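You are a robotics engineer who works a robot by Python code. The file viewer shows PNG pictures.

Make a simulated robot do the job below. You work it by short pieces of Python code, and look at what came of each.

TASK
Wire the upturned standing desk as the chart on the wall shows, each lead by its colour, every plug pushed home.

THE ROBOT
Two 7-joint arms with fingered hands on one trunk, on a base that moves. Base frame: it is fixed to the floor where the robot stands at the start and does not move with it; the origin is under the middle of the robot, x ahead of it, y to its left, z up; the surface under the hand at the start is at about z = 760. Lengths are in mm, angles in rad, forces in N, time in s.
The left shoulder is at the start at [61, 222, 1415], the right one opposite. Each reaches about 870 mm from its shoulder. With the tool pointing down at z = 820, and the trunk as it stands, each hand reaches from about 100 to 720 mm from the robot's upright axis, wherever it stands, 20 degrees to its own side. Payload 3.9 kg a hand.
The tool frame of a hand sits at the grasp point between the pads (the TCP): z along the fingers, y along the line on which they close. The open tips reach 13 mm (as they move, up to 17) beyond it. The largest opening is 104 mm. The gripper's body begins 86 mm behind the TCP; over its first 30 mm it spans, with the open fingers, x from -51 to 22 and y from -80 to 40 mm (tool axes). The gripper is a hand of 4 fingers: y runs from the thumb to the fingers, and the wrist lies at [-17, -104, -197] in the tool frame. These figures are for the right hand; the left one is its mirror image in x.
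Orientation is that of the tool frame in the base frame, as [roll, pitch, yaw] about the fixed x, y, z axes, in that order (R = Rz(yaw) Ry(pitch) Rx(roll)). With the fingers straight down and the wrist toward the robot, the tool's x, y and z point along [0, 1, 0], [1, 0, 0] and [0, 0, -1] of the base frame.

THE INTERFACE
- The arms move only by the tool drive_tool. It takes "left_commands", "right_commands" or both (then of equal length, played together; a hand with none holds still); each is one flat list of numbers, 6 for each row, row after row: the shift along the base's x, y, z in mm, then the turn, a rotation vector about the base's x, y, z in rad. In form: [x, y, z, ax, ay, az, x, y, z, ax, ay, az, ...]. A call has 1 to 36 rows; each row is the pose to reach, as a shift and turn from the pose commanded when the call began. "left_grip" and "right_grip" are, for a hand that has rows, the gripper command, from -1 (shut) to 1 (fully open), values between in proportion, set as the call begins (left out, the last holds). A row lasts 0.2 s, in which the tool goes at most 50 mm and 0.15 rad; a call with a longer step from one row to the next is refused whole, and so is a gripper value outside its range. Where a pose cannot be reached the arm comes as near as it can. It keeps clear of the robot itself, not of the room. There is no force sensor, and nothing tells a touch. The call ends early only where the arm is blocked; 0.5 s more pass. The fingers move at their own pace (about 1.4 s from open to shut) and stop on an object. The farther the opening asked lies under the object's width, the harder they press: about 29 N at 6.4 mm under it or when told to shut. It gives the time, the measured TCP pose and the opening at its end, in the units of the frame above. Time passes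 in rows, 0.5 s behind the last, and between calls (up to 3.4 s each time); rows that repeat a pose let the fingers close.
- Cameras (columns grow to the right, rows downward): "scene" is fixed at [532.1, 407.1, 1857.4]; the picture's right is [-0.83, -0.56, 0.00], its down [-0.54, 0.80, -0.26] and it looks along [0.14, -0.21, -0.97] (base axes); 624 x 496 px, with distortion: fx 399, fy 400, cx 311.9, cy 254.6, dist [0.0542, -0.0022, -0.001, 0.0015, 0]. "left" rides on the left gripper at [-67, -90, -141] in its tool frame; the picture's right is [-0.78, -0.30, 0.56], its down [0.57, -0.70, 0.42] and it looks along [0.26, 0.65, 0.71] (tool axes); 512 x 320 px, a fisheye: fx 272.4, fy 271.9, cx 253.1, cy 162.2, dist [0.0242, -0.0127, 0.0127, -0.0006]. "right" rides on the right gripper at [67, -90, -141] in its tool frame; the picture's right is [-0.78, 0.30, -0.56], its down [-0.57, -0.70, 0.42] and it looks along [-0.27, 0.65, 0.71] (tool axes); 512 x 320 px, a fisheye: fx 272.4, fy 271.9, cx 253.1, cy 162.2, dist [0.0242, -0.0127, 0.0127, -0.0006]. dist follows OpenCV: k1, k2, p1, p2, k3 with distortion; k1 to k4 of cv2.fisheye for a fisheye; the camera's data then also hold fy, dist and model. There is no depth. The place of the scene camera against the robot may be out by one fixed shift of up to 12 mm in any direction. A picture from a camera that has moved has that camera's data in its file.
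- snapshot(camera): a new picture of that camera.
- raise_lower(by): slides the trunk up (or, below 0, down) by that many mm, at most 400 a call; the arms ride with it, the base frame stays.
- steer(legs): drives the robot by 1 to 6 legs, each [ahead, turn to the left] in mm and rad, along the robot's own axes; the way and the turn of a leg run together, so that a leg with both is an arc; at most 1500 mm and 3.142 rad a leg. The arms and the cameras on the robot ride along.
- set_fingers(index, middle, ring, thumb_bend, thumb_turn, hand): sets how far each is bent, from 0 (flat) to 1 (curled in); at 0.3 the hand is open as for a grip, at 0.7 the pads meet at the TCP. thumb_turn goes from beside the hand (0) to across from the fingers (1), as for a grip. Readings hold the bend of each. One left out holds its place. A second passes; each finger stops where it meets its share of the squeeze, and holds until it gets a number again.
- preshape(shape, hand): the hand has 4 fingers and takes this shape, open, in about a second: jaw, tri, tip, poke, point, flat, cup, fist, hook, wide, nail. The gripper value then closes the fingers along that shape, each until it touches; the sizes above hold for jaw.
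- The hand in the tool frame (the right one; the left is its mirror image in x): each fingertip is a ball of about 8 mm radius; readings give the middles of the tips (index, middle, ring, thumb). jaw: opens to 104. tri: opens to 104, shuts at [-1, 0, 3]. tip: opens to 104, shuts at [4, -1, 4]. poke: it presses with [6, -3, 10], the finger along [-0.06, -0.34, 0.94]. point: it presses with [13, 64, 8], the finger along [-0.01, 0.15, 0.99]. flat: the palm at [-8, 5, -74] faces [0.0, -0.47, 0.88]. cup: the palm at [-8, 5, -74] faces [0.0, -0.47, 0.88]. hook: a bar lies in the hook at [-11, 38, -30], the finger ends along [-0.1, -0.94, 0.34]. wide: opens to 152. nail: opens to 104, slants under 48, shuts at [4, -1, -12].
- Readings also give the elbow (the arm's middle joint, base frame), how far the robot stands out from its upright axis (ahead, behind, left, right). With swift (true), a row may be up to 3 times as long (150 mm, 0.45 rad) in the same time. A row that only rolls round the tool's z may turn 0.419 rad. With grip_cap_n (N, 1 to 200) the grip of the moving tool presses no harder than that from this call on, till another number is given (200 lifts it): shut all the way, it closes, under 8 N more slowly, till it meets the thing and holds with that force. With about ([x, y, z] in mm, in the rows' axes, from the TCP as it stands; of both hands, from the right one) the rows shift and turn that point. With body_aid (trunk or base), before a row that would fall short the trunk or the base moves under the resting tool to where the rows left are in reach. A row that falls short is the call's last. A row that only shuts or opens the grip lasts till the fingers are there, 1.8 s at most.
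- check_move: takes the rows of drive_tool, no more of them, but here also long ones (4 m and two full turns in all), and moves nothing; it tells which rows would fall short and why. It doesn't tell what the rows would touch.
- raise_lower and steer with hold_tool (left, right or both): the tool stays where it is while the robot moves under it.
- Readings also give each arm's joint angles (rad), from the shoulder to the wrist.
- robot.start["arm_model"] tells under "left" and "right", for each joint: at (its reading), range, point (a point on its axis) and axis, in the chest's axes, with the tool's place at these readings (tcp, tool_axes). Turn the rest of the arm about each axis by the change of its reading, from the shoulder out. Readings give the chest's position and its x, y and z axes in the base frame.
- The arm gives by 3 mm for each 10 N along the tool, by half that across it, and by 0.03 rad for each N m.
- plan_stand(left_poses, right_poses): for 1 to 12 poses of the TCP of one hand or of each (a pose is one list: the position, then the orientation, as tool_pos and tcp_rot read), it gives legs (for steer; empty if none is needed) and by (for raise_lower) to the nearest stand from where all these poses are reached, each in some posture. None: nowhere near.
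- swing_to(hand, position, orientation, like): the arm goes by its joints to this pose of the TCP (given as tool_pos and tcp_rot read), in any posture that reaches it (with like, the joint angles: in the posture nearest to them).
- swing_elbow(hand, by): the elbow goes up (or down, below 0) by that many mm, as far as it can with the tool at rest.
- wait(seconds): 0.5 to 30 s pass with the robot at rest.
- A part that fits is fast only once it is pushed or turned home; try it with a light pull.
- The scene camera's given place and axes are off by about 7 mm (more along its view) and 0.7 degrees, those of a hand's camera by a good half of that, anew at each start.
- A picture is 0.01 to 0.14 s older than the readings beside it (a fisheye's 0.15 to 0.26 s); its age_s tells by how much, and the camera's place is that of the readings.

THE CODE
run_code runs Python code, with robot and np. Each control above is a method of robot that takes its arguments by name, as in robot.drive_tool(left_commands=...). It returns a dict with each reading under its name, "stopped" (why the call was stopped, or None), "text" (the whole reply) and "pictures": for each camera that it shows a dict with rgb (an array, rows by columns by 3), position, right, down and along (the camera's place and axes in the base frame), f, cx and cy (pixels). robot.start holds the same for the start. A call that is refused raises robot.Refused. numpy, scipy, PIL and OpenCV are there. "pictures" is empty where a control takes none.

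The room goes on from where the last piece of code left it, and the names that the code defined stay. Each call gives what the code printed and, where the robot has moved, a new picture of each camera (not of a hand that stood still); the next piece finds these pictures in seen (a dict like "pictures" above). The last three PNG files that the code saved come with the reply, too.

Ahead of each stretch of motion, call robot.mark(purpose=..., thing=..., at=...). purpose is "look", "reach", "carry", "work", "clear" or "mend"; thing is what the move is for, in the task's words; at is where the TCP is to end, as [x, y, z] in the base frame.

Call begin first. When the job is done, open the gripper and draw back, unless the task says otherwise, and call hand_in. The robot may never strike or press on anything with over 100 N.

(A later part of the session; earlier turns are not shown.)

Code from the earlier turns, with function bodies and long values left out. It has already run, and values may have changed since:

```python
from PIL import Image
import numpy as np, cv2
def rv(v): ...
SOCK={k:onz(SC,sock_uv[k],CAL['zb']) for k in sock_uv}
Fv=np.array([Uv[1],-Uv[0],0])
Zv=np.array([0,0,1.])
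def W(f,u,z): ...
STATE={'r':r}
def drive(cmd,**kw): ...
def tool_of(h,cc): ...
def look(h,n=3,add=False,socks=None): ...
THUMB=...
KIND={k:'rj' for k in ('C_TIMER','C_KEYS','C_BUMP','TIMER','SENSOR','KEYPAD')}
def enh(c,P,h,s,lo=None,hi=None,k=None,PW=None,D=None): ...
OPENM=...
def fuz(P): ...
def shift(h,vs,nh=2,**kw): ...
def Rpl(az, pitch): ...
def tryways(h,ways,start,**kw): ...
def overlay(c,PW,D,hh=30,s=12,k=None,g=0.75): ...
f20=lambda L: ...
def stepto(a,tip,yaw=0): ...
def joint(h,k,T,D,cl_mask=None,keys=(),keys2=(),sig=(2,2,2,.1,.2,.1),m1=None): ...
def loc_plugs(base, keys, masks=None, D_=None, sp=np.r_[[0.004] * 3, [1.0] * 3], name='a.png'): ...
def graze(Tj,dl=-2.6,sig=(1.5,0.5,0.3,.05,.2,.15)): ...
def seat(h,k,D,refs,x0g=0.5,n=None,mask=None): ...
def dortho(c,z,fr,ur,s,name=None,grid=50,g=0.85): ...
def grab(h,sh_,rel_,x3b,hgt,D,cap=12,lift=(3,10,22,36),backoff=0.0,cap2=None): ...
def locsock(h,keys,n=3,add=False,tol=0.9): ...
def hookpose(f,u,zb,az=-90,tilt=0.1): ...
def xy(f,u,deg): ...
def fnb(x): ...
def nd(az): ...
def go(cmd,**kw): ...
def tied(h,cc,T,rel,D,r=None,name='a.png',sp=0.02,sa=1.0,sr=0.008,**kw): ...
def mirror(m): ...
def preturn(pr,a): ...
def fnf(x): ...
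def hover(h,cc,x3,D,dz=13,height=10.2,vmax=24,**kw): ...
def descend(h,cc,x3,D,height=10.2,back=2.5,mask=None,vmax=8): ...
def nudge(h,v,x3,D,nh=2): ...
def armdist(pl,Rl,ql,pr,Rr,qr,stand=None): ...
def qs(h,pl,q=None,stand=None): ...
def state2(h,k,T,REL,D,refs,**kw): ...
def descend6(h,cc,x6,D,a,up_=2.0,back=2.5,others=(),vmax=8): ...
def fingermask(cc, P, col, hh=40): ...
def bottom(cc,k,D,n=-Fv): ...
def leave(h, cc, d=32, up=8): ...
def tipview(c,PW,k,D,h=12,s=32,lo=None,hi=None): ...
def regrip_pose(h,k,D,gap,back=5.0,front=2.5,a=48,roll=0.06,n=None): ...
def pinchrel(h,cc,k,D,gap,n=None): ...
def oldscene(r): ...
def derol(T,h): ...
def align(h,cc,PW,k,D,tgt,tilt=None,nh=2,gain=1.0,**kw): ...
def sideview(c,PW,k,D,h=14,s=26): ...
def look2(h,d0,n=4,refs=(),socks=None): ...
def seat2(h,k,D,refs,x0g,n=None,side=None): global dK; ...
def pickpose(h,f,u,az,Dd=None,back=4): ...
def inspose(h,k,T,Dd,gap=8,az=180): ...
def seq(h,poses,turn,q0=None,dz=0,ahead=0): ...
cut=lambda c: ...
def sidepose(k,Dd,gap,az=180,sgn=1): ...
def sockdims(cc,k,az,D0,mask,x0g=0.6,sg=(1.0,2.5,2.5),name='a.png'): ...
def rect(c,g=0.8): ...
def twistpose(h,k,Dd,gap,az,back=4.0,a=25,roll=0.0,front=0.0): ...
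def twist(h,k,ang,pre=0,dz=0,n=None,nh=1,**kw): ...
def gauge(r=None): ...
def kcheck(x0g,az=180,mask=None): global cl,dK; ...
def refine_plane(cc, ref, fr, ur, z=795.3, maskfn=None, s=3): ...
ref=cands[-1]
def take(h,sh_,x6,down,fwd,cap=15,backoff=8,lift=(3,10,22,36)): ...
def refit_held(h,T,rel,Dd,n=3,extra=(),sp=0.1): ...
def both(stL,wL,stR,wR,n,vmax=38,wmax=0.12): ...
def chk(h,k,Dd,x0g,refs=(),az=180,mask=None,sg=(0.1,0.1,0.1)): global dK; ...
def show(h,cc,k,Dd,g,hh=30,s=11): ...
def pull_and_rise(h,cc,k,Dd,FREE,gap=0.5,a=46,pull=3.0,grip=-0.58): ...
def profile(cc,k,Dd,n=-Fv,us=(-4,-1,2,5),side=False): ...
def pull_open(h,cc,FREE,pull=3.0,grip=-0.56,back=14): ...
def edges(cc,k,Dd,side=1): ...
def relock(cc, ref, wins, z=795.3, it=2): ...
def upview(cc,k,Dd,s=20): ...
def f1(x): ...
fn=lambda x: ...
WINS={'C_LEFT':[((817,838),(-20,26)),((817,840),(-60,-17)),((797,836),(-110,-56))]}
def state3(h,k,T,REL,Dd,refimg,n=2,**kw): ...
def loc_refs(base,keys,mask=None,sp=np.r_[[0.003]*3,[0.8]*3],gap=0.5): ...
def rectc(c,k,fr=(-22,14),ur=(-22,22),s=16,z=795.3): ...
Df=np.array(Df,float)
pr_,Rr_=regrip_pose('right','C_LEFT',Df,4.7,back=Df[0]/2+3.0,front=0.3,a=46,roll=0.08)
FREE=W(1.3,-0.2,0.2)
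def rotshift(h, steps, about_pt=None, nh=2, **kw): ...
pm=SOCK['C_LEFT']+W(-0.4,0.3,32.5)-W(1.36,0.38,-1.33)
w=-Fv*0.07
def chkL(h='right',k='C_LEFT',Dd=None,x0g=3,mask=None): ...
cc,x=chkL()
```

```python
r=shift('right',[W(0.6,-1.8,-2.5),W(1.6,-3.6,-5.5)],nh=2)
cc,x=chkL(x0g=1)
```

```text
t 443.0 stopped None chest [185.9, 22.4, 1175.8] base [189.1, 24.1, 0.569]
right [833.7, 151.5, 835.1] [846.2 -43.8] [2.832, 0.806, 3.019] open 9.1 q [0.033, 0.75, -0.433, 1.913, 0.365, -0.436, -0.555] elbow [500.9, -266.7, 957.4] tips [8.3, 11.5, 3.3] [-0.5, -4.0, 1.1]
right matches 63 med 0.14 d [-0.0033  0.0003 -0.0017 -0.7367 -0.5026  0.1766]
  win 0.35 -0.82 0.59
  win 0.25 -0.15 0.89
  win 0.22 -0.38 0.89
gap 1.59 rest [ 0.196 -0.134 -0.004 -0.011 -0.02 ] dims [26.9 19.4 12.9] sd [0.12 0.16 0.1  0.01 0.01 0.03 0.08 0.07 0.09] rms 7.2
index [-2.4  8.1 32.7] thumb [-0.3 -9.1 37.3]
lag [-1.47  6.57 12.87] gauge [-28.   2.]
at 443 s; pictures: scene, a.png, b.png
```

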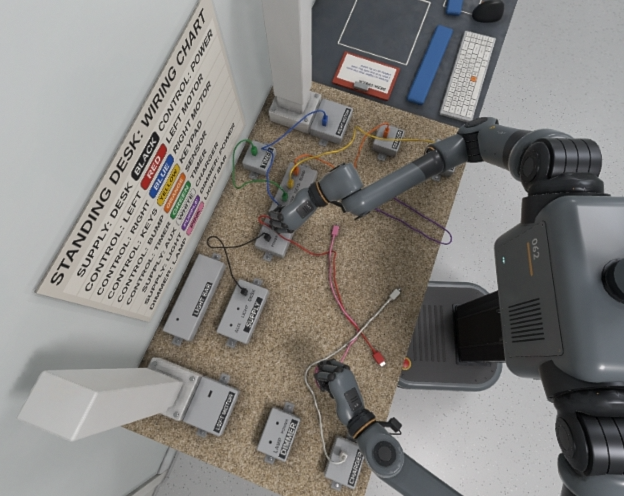

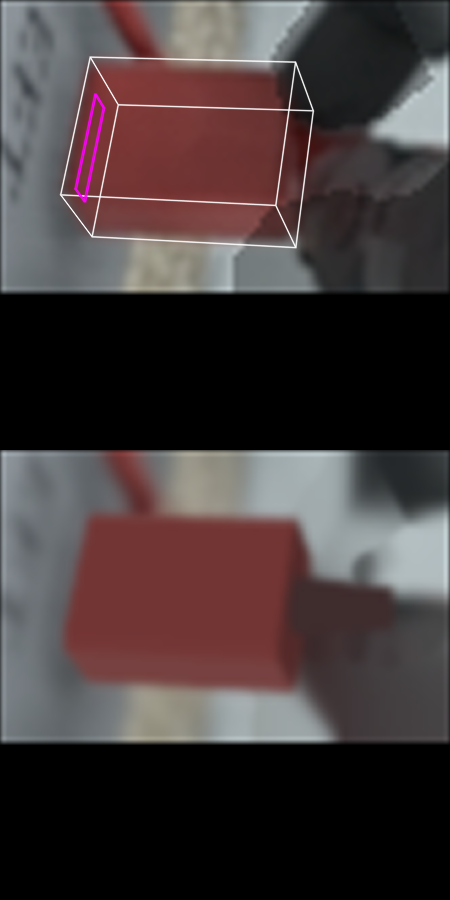

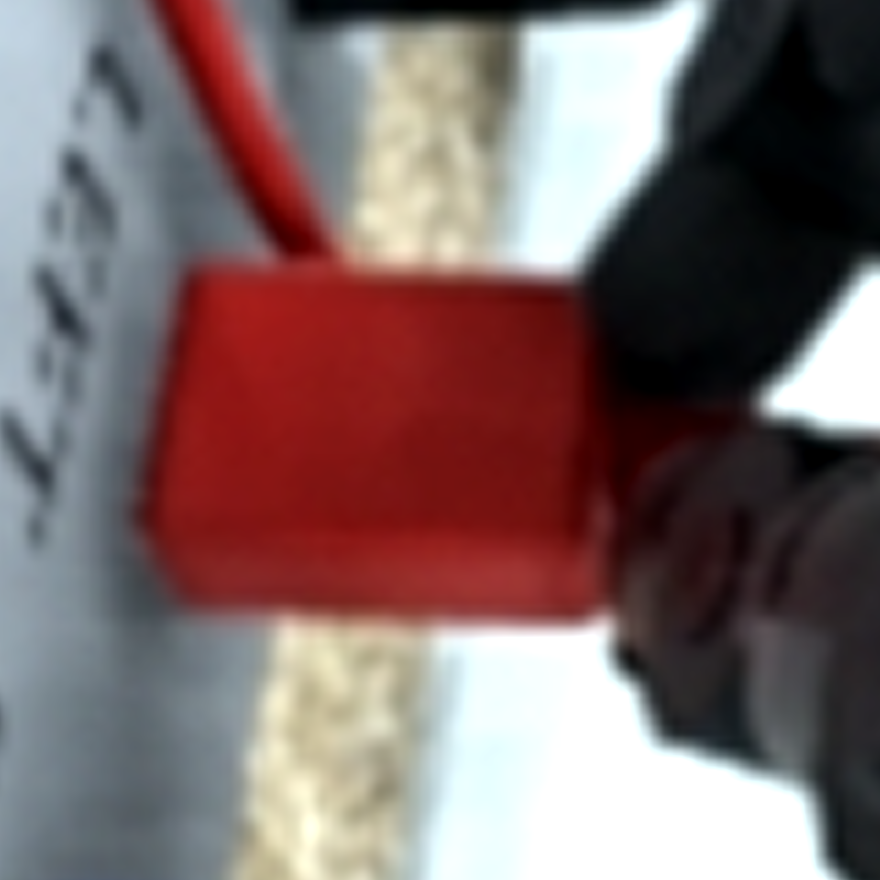

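```python
xb=sockdims(cc,'C_RIGHT',180,Df,THUMB['right'],x0g=0.6,sg=(0.1,0.1,0.1))
Image.fromarray(np.hstack([upview(cc,'C_LEFT',Df),upview(cc,'C_RIGHT',Df)])).save('b.png')
```

```text
gap 0.4 rest [ 0.229 -0.242 -0.018  0.001 -0.006] dims [26.7 19.4 12.9] sd [0.09 0.16 0.06 0.01 0.   0.01 0.07 0.06 0.09] rms 8.2
at 443 s; pictures: a.png, b.png
```

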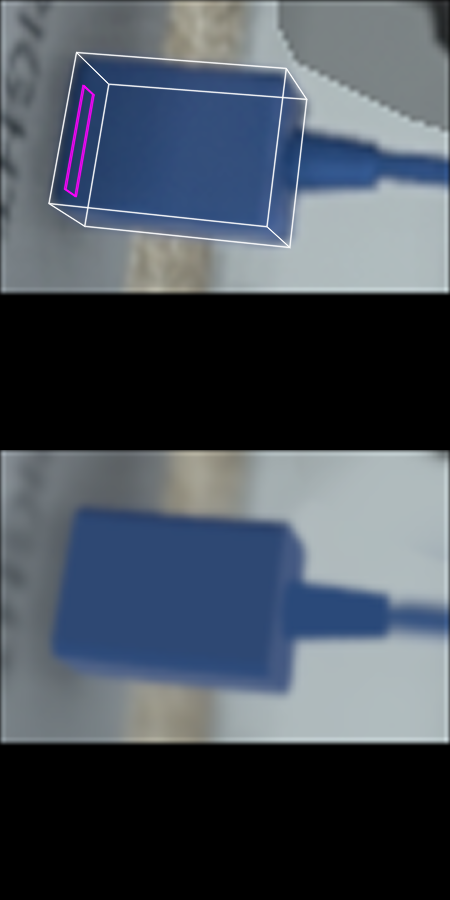

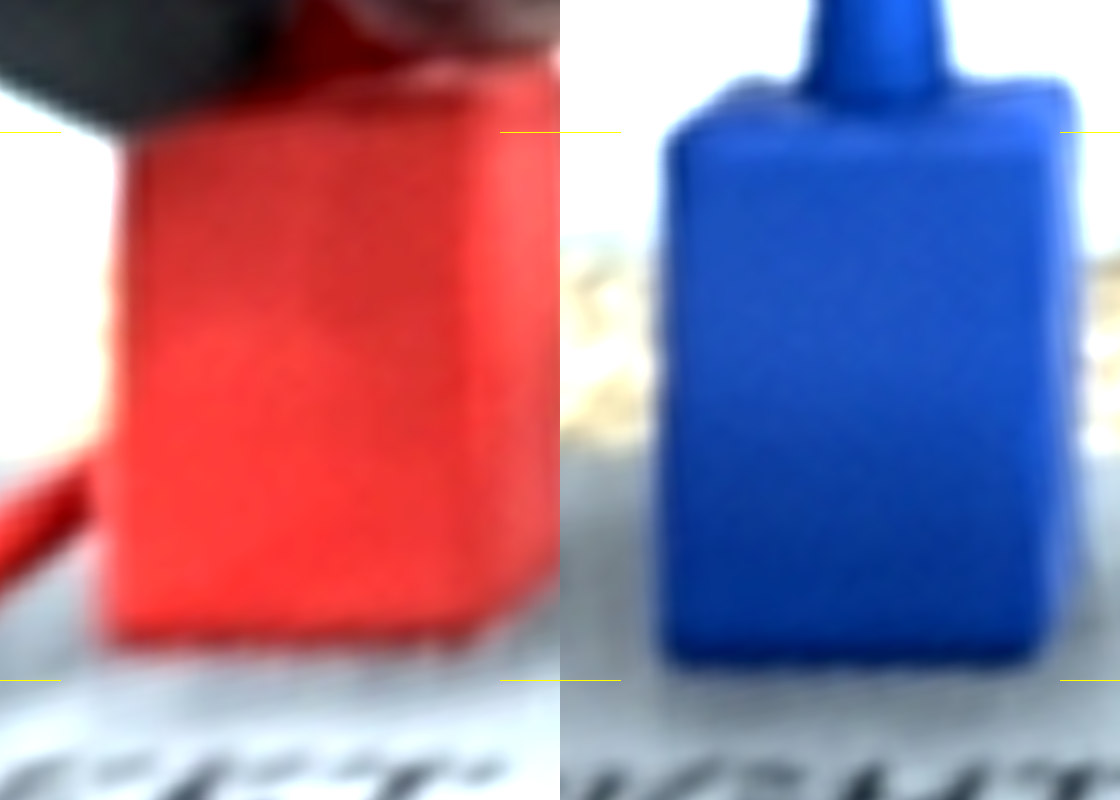

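```python
r=shift('right',[W(0.6,-0.6,-2),W(1.5,-1.2,-4)],nh=2)
cc,x=chkL(x0g=1)
```

```text
t 443.9 stopped None chest [184.8, 22.2, 1175.5] base [189.2, 24.1, 0.569]
right [834.0, 150.8, 833.9] [846.4 -44.6] [2.82, 0.81, 3.011] open 9.6 q [0.031, 0.752, -0.435, 1.906, 0.37, -0.422, -0.559] elbow [501.5, -265.8, 956.4] tips [8.3, 11.5, 3.3] [-1.1, -3.2, -0.2]
right matches 63 med 0.11 d [-0.0024 -0.     -0.0016 -0.9335  0.543   0.9978]
  win -0.18 -1.18 0.55
  win -0.18 -0.18 0.88
  win -0.18 -0.25 0.9
gap 1.33 rest [ 0.283 -0.285 -0.022 -0.029 -0.043] dims [27.  19.4 12.9] sd [0.11 0.16 0.1  0.01 0.01 0.02 0.08 0.07 0.09] rms 7.0
index [-0.7  7.7 31.9] thumb [ 0.8 -9.  37.9]
lag [-1.33  7.26 16.04] gauge [-35.   2.]
at 444 s; pictures: scene, a.png, b.png
```

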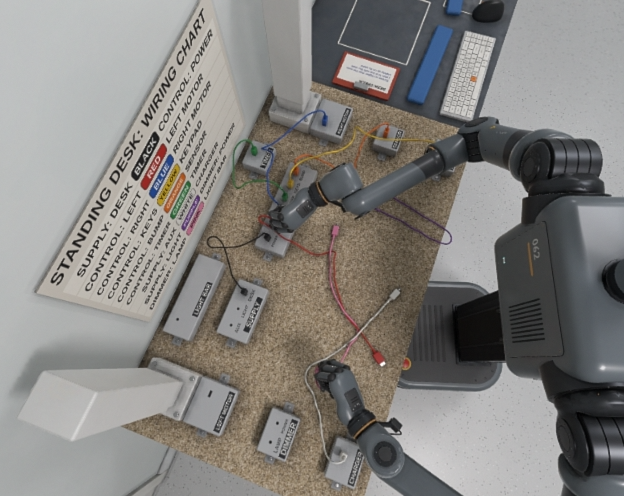

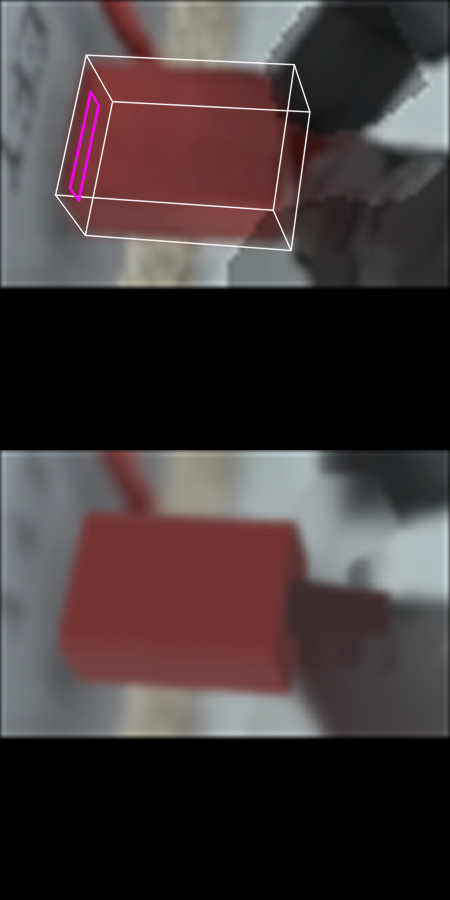

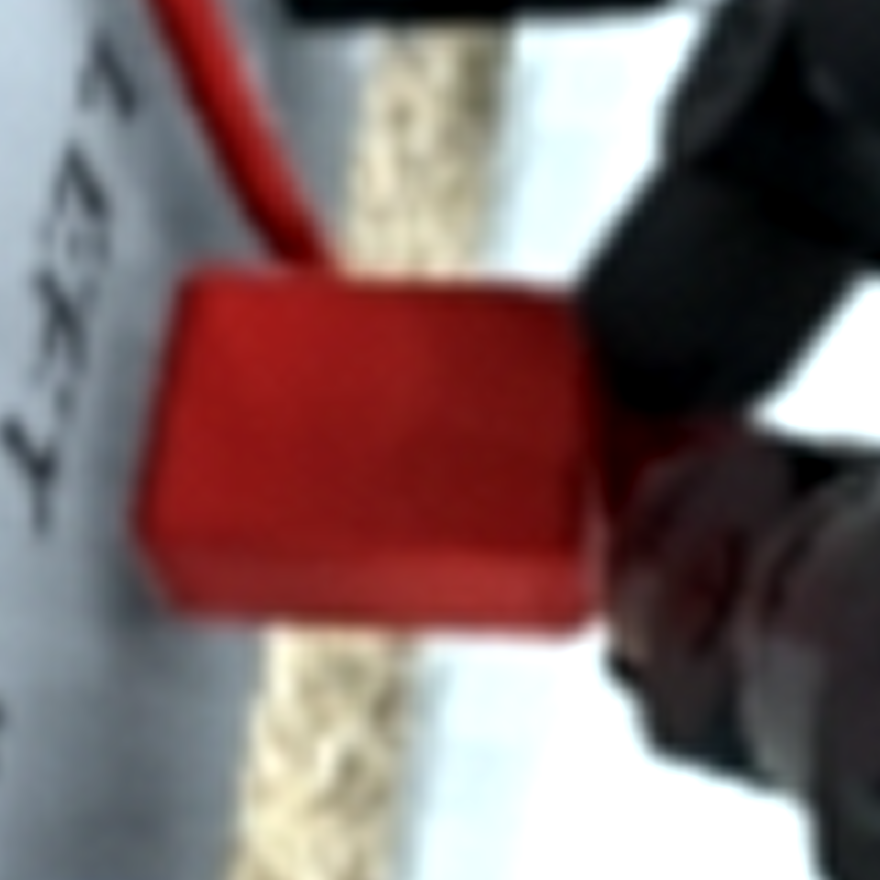

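```python
r=shift('right',[W(-0.5,1.2,0),W(-1.0,2.4,-0.5)],nh=2)
cc,x=chkL(x0g=1)
```

```text
t 445.0 stopped None chest [185.0, 21.9, 1175.5] base [189.2, 24.1, 0.569]
right [833.6, 151.1, 833.9] [846.  -44.2] [2.823, 0.81, 3.011] open 9.6 q [0.031, 0.749, -0.435, 1.908, 0.363, -0.428, -0.557] elbow [497.6, -267.0, 957.8] tips [8.3, 11.5, 3.3] [-1.1, -3.2, -0.2]
right matches 63 med 0.14 d [-0.0029 -0.0012 -0.0015 -0.1765 -0.0721  1.0732]
  win 0.15 -0.18 0.53
  win 0.25 -0.15 0.89
  win 0.25 -0.42 0.89
gap 1.41 rest [ 0.112 -0.416  0.005 -0.03  -0.066] dims [27.  19.4 12.9] sd [0.12 0.16 0.1  0.01 0.01 0.03 0.08 0.07 0.09] rms 6.9
index [-1.5  7.7 32. ] thumb [ 0.1 -9.  38. ]
lag [-1.07  4.91 16.64] gauge [-34.  -1.]
at 445 s; pictures: scene, a.png, b.png
```

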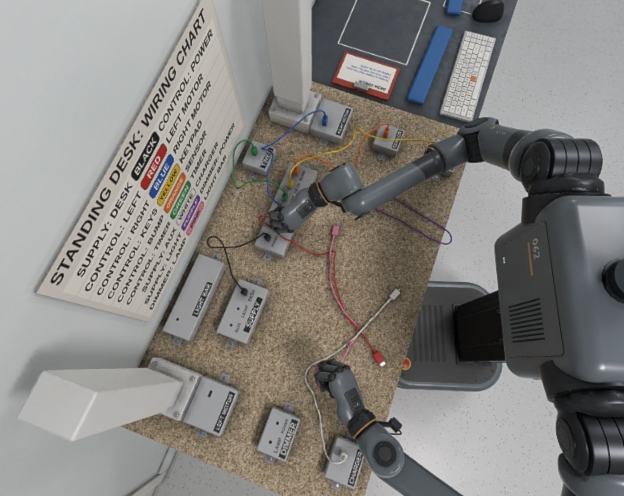

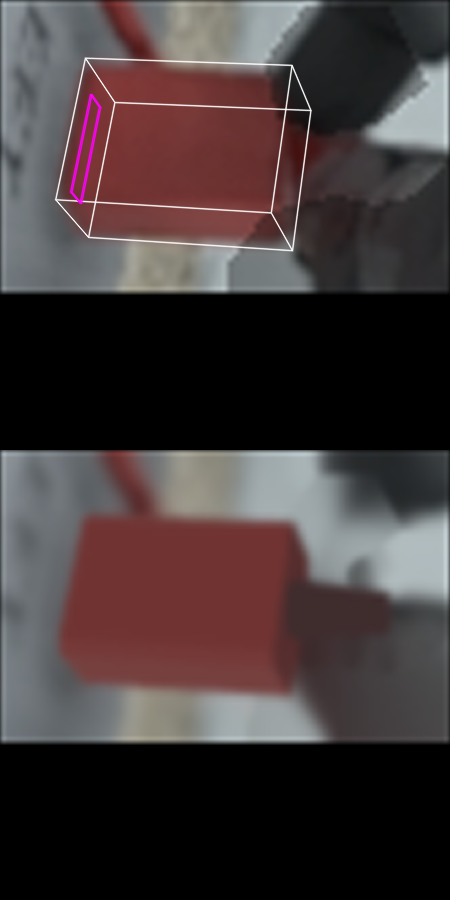

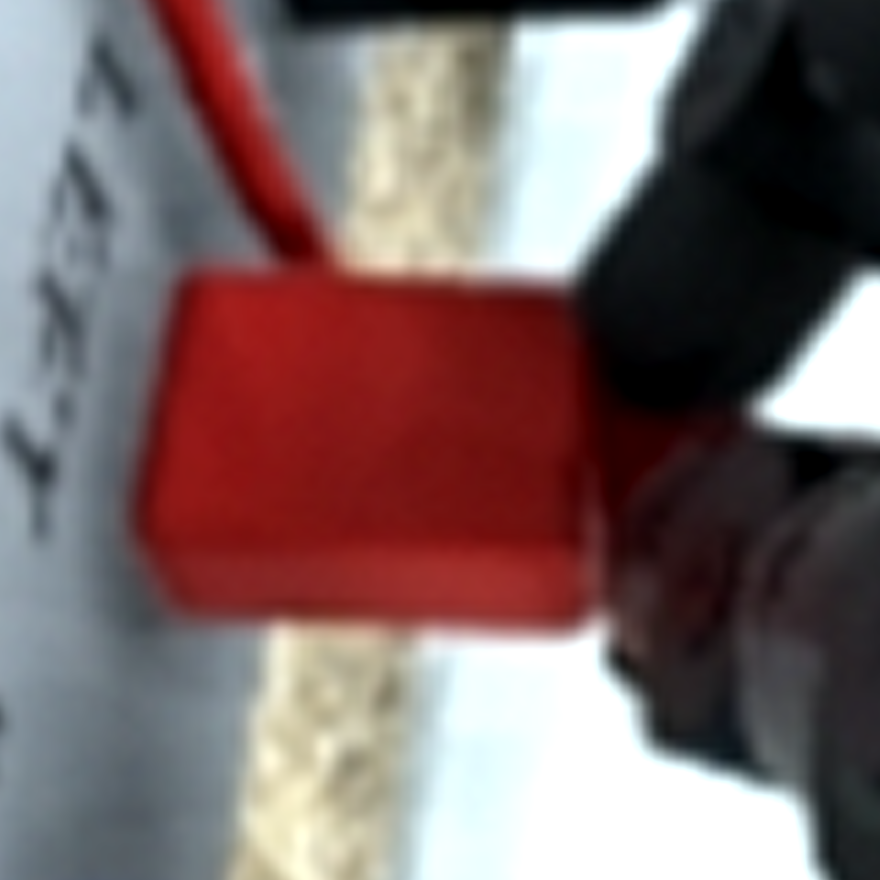

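```python
r=shift('right',[W(-1.5,1.2,0),W(-3.0,2.2,0)],nh=2)
cc,x=chkL(x0g=1)
```

```text
t 445.9 stopped None chest [185.5, 22.5, 1176.3] base [189.2, 24.2, 0.569]
right [832.0, 152.2, 834.8] [844.7 -42.7] [2.827, 0.814, 3.01] open 9.6 q [0.024, 0.737, -0.431, 1.911, 0.344, -0.433, -0.555] elbow [496.0, -267.7, 954.9] tips [8.3, 11.5, 3.3] [-1.1, -3.2, -0.2]
right matches 63 med 0.13 d [-0.0015  0.0008 -0.0012 -1.5628  0.9577  0.3893]
  win 0.08 -0.92 0.59
  win 0.08 -0.22 0.89
  win 0.12 -0.42 0.9
gap 1.08 rest [ 0.185 -0.233  0.002  0.001 -0.023] dims [27.  19.4 12.9] sd [0.12 0.17 0.1  0.01 0.01 0.02 0.08 0.07 0.09] rms 7.0
index [-2.8  8.3 31.8] thumb [-1.4 -8.4 37.8]
lag [ 0.47  3.31 16.48] gauge [-31.  -4.]
at 446 s; pictures: scene, a.png, b.png
```

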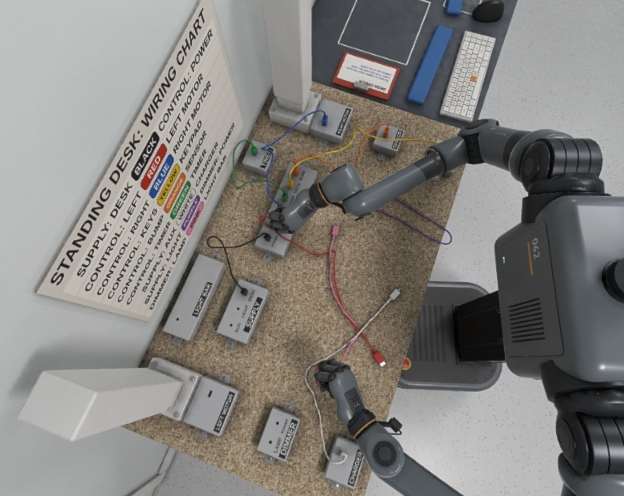

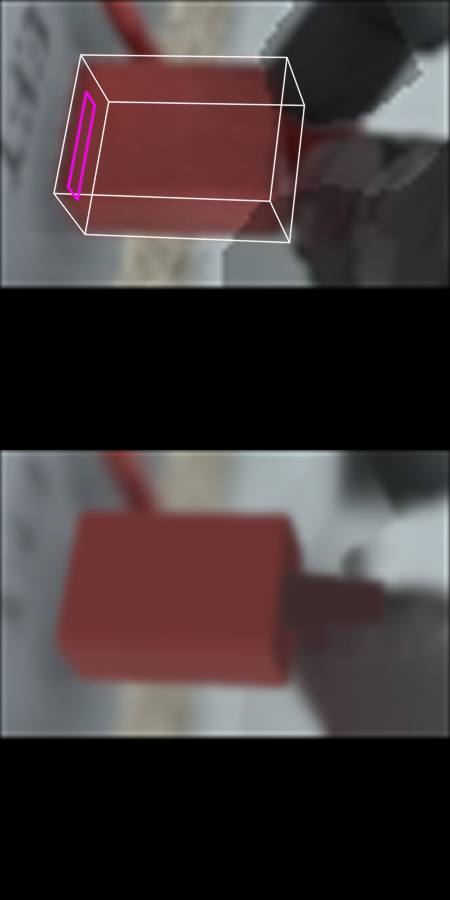

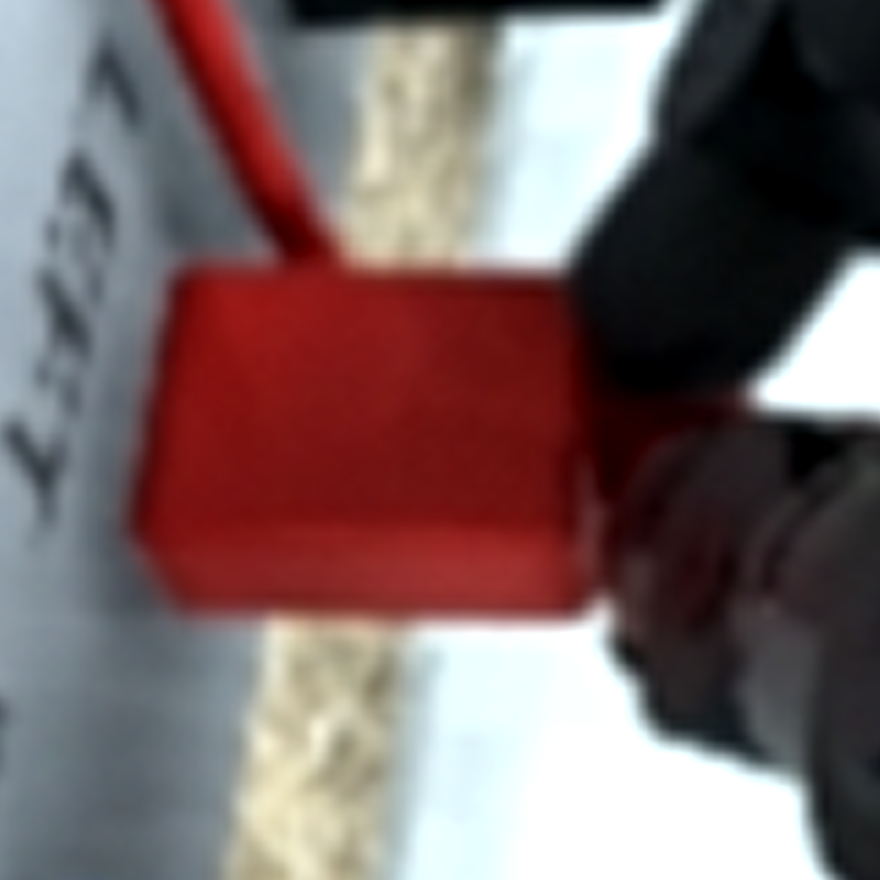

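```python
r=shift('right',[W(-0.8,0.2,-1.2),W(-1.6,0.2,-2.5)],nh=2)
cc,x=chkL(x0g=0.8)
xb=sockdims(cc,'C_RIGHT',180,Df,THUMB['right'],x0g=0.6,sg=(0.1,0.1,0.1),name=None)
Image.fromarray(np.hstack([upview(cc,'C_LEFT',Df),upview(cc,'C_RIGHT',Df)])).save('a.png')
```

```text
t 446.8 stopped None chest [185.2, 22.3, 1176.3] base [189.2, 24.1, 0.569]
right [831.3, 151.9, 833.3] [844.  -42.9] [2.82, 0.818, 3.005] open 9.6 q [0.021, 0.733, -0.431, 1.911, 0.339, -0.426, -0.557] elbow [494.0, -268.0, 951.5] tips [8.3, 11.5, 3.3] [-1.6, -3.1, 0.2]
right matches 62 med 0.11 d [-0.0021  0.0009 -0.0011 -0.7898  0.7246  0.776 ]
  win -0.22 -0.28 0.5
  win -0.25 -0.22 0.89
  win -0.18 -0.42 0.9
gap 1.18 rest [ 0.054 -0.197  0.036 -0.007 -0.03 ] dims [26.9 19.4 12.9] sd [0.11 0.17 0.1  0.01 0.01 0.02 0.08 0.07 0.09] rms 7.0
index [-3.3  8.6 31.5] thumb [-1.2 -8.1 37.5]
lag [ 1.58  3.42 18.58] gauge [-34.  -7.]
gap 0.28 rest [ 0.244 -0.187 -0.016 -0.002 -0.004] dims [26.6 19.4 12.9] sd [0.08 0.15 0.06 0.01 0.   0.01 0.07 0.06 0.09] rms 8.2
at 447 s; pictures: scene, b.png, a.png
```

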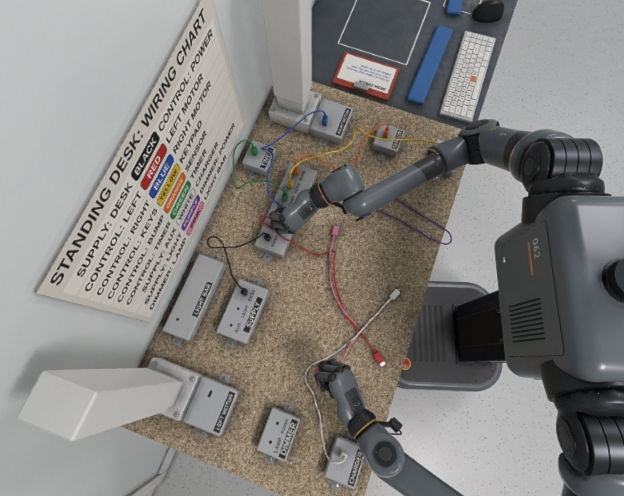

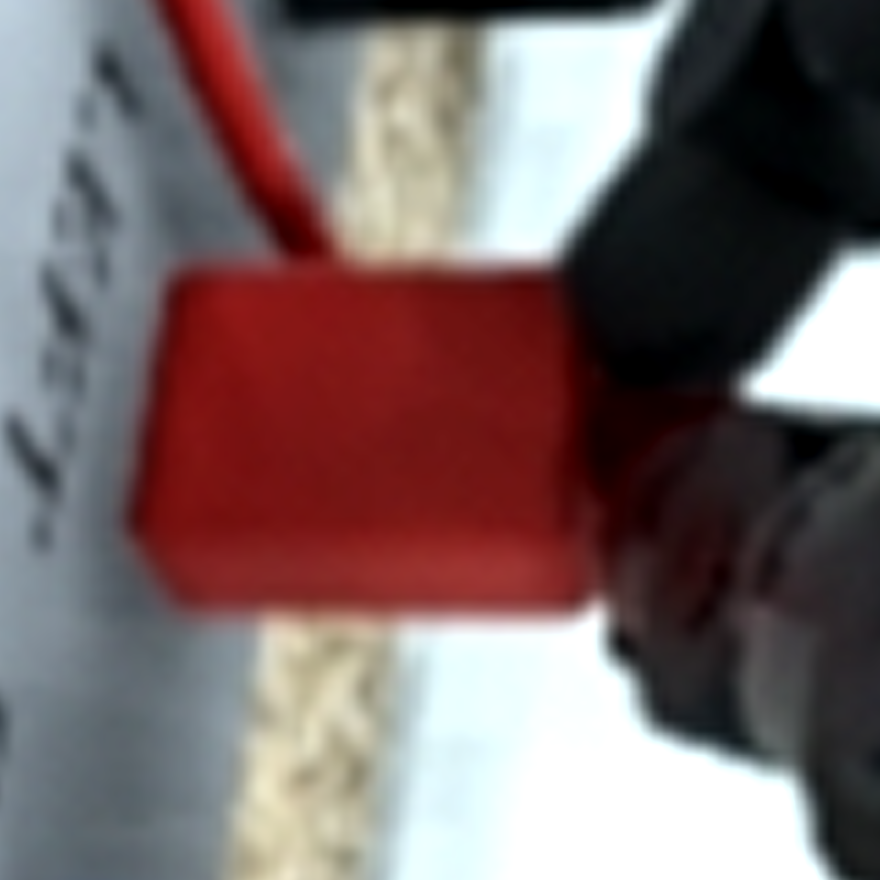

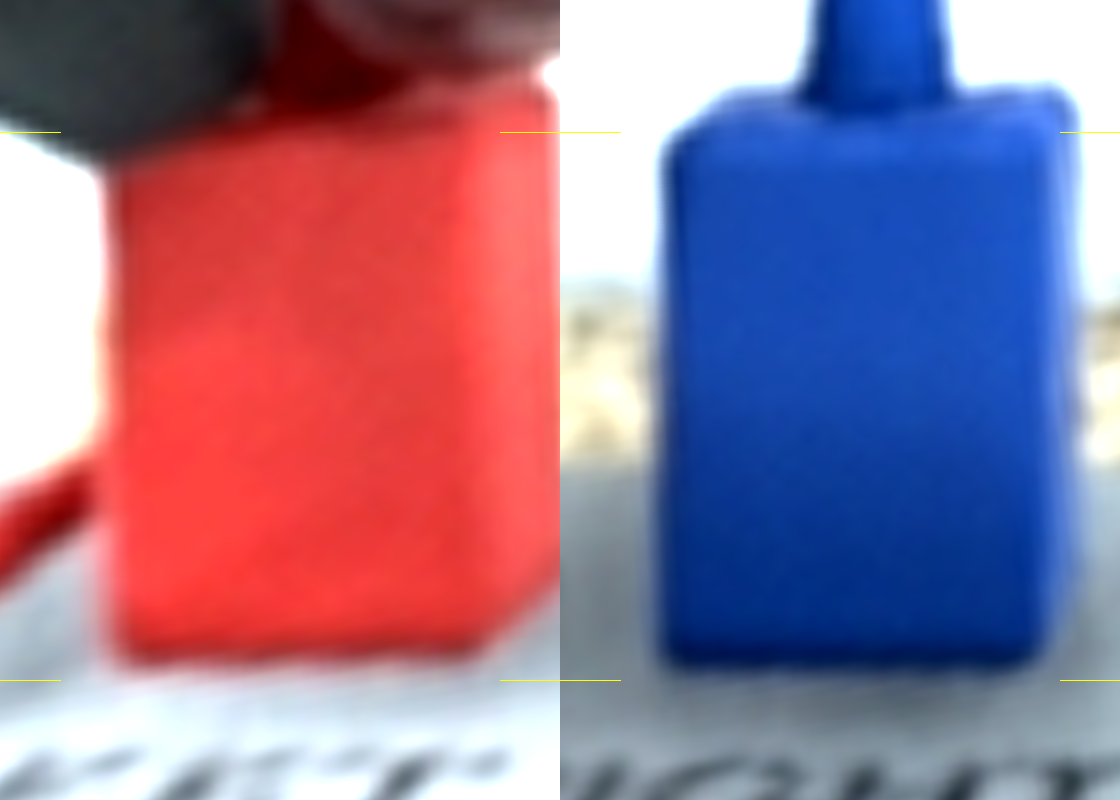

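```python
FREE=W(1.36,0.2,-0.3)
r=pull_open('right',cc,FREE,pull=2.5,grip=-0.52,back=6)
cc,x=chkL(x0g=0.8,mask=OPENM['right'])
xb=sockdims(cc,'C_RIGHT',180,Df,OPENM['right'],x0g=0.6,sg=(0.1,0.1,0.1),name=None)
Image.fromarray(np.hstack([upview(cc,'C_LEFT',Df),upview(cc,'C_RIGHT',Df)])).save('a.png')
```

```text
t 448.5 stopped None chest [189.2, 21.8, 1176.0] base [189.2, 24.1, 0.569]
right [832.4, 151.9, 840.7] [845.  -43.1] [2.862, 0.8, 3.033] open 8.9 q [0.037, 0.754, -0.433, 1.941, 0.353, -0.487, -0.538] elbow [500.9, -269.2, 958.1] tips [7.8, 6.2, 0.2] [-0.5, -3.9, 0.6]
pull gauge [2. 1.]
t 451.2 stopped None chest [189.0, 21.7, 1176.0] base [189.2, 24.1, 0.569]
right [825.9, 150.7, 842.3] [838.4 -42.8] [2.868, 0.803, 3.035] open 23.9 q [0.023, 0.754, -0.428, 1.963, 0.339, -0.501, -0.532] elbow [495.7, -271.1, 956.9] tips [9.1, 20.3, 3.7] [0.0, -21.9, 2.8]
right matches 78 med 0.11 d [-0.0003  0.0005  0.0006 -0.0872  0.687   0.4782]
  win -0.18 -0.42 0.62
  win -0.18 -0.15 0.89
  win -0.15 -0.22 0.9
gap 0.94 rest [ 0.36  -0.213 -0.049 -0.028 -0.024] dims [26.6 19.4 12.8] sd [0.1  0.15 0.1  0.01 0.   0.02 0.07 0.07 0.09] rms 6.4
index [-7.5 17.6 41.2] thumb [ -8.  -25.6  40.4]
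lag [0.86 0.79 2.55] gauge [1. 1.]
gap 0.33 rest [ 0.422 -0.056  0.017 -0.009 -0.002] dims [26.6 19.3 12.8] sd [0.1  0.15 0.06 0.01 0.   0.01 0.07 0.06 0.09] rms 7.0
at 451 s; pictures: scene, right, b.png, a.png
```

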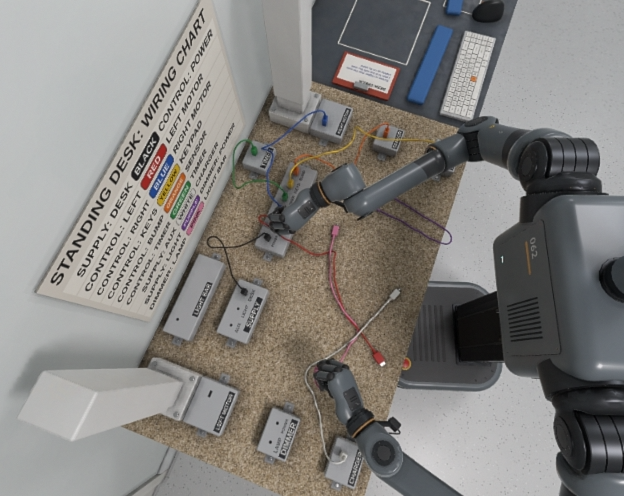

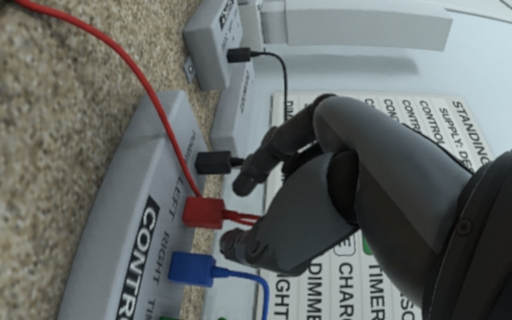

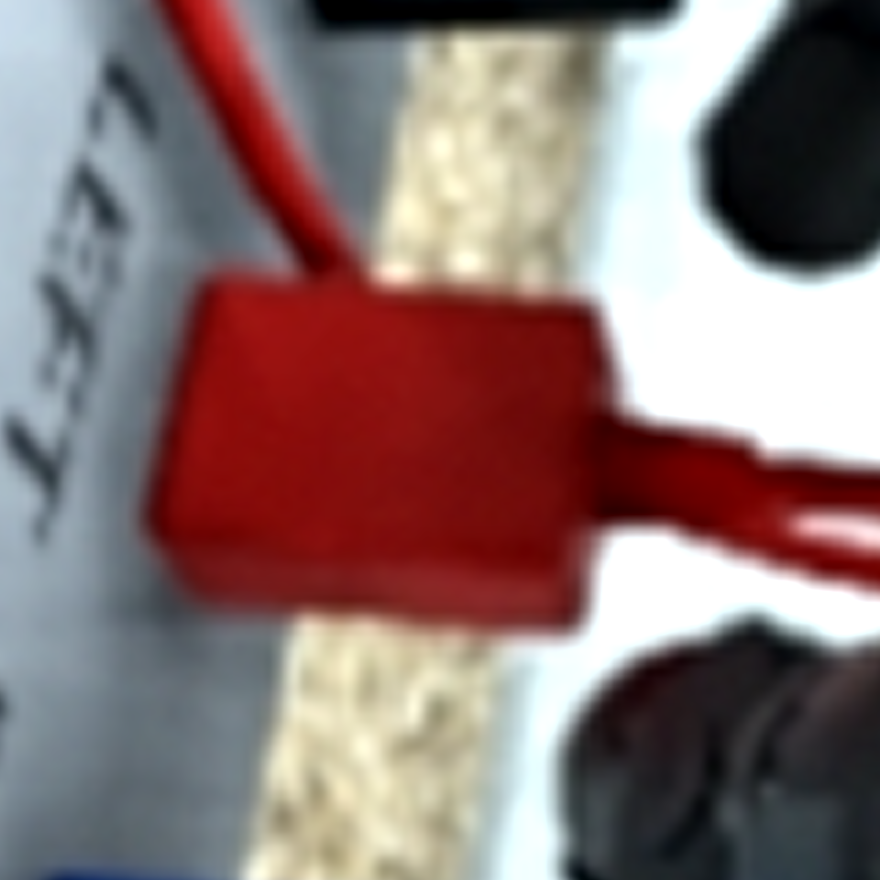

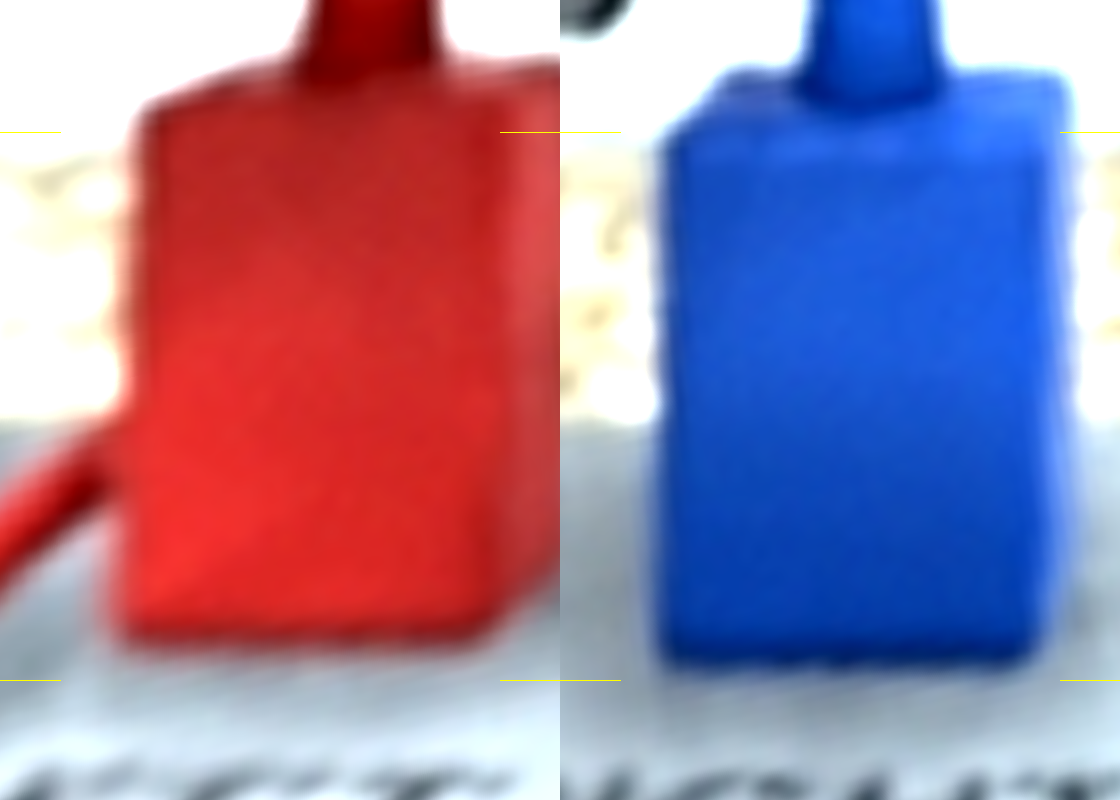

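```python
p2,R2=tool_of('right',cc);tp=STATE['r']['right_fingertips'];pm=p2+R2@(np.array(tp[0])+np.array(tp[3]))/2
print(np.round(fuz(pm-SOCK['C_LEFT']),1))
tgt=SOCK['C_LEFT']+W(0.0,-0.6,20.5)-W(0.5,-0.5,-2.5)   # the lag changes with the direction of travel
d=tgt-pm;print(np.round(fuz(d),1))
robot.mark(purpose='work',thing='red plug in CONTROL LEFT: light pull and press',at=[float(v) for v in p2+d])
r=shift('right',[d*np.r_[0.6,0.6,0.3],d*np.r_[1,1,0.7],d],nh=1)
r=shift('right',[Zv*0]*3,nh=0,right_grip=-1,grip_cap_n=16)
cc,x=chkL(x0g=0.8)
```

```text
[-7.7 -4.  40.8]
[  7.2   3.9 -17.8]
t 452.1 stopped None chest [188.7, 21.8, 1176.0] base [189.2, 24.1, 0.569]
right [833.3, 155.9, 825.2] [846.8 -39.4] [2.868, 0.803, 3.035] open 23.8 q [0.044, 0.726, -0.449, 1.897, 0.332, -0.464, -0.546] elbow [496.7, -259.0, 953.1] tips [9.1, 20.3, 3.7] [-0.2, -20.9, 3.5]
t 453.8 stopped None chest [189.0, 21.6, 1176.0] base [189.2, 24.1, 0.569]
right [833.5, 155.6, 824.6] [847.  -39.8] [2.864, 0.8, 3.032] open 13.8 q [0.042, 0.723, -0.449, 1.895, 0.328, -0.463, -0.546] elbow [497.8, -261.2, 950.7] tips [7.8, 13.3, 4.2] [-0.8, -15.8, 2.4]
right matches 59 med 0.13 d [-0.0017  0.0001 -0.0018 -1.2598 -0.2676  0.2414]
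  win 0.15 -0.95 0.62
  win 0.08 -0.15 0.88
  win 0.15 -0.45 0.89
gap 0.95 rest [ 0.453 -0.08  -0.051  0.026  0.016] dims [26.9 19.4 12.9] sd [0.07 0.15 0.09 0.01 0.   0.02 0.08 0.07 0.09] rms 4.0
index [-0.8 14.1 22. ] thumb [ -0.4 -16.3  23.8]
lag [0.09 0.48 1.81] gauge [ 1. -1.]
at 454 s; pictures: scene, right, a.png, b.png
```

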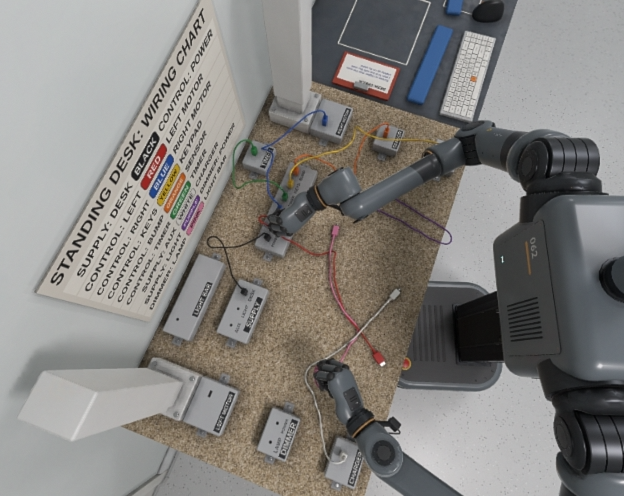

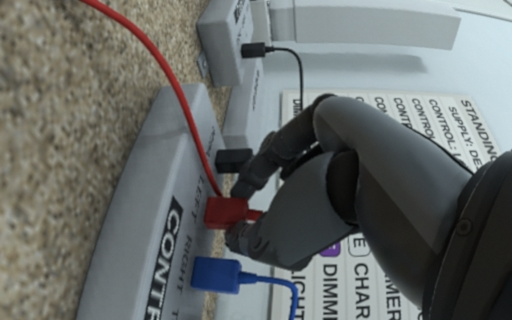

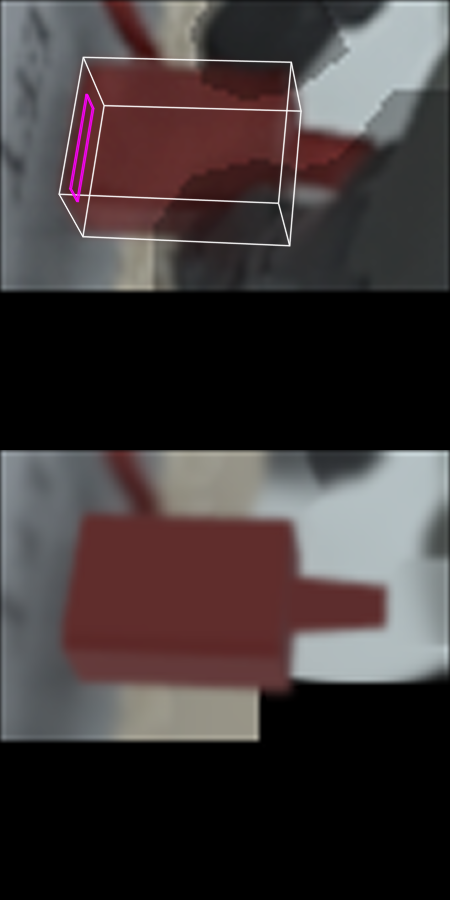

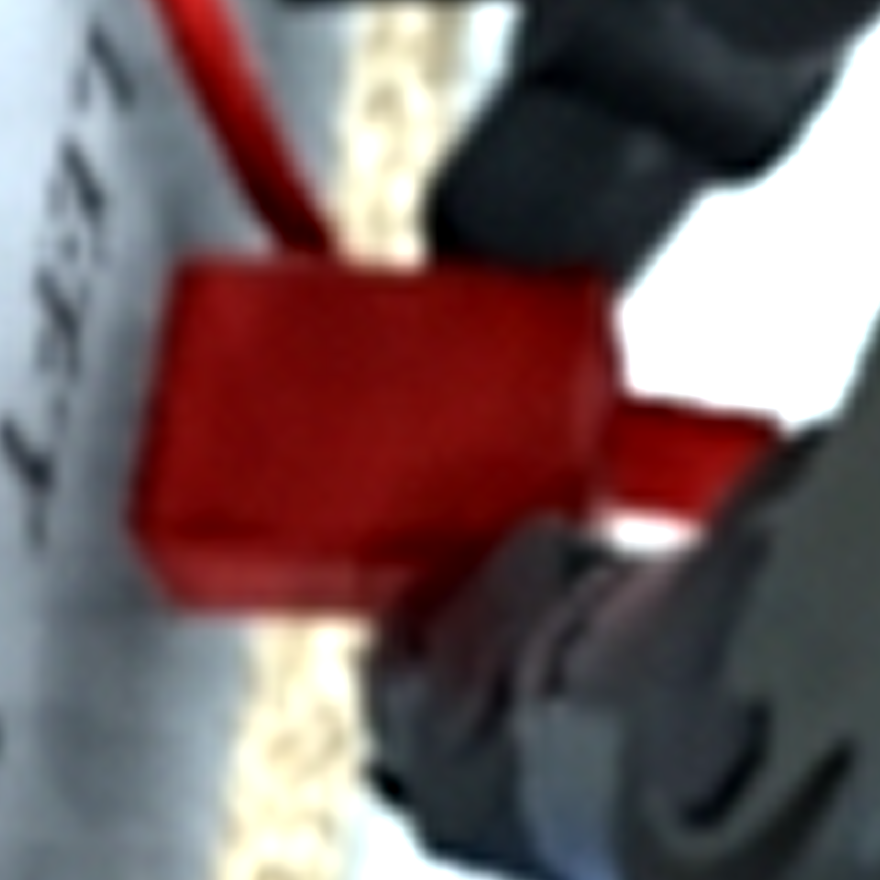

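```python
r=shift('right',[W(0,0.6,2.5),W(0,1.4,5.0)],nh=2)
cc,x=chkL(x0g=0.9)
```

```text
t 454.8 stopped None chest [190.3, 21.8, 1175.1] base [189.2, 24.1, 0.569]
right [834.0, 156.9, 825.8] [847.8 -38.6] [2.871, 0.796, 3.038] open 13.4 q [0.047, 0.728, -0.45, 1.901, 0.333, -0.473, -0.543] elbow [500.3, -262.5, 950.3] tips [7.8, 13.3, 4.2] [-0.8, -15.8, 2.4]
right matches 60 med 0.12 d [-0.0023  0.0006 -0.0006 -0.4326 -0.0239 -0.3323]
  win 0.05 -0.48 0.53
  win -0.12 -0.15 0.87
  win 0.12 -0.35 0.89
gap 1.17 rest [ 0.457 -0.307 -0.075  0.027  0.006] dims [26.8 19.4 12.9] sd [0.08 0.16 0.1  0.01 0.   0.02 0.08 0.07 0.09] rms 4.7
index [ 0.9 14.5 23. ] thumb [  1.2 -15.8  24.9]
lag [ 1.79 -0.47 -2.11] gauge [12.  2.]
at 455 s; pictures: scene, a.png, b.png
```

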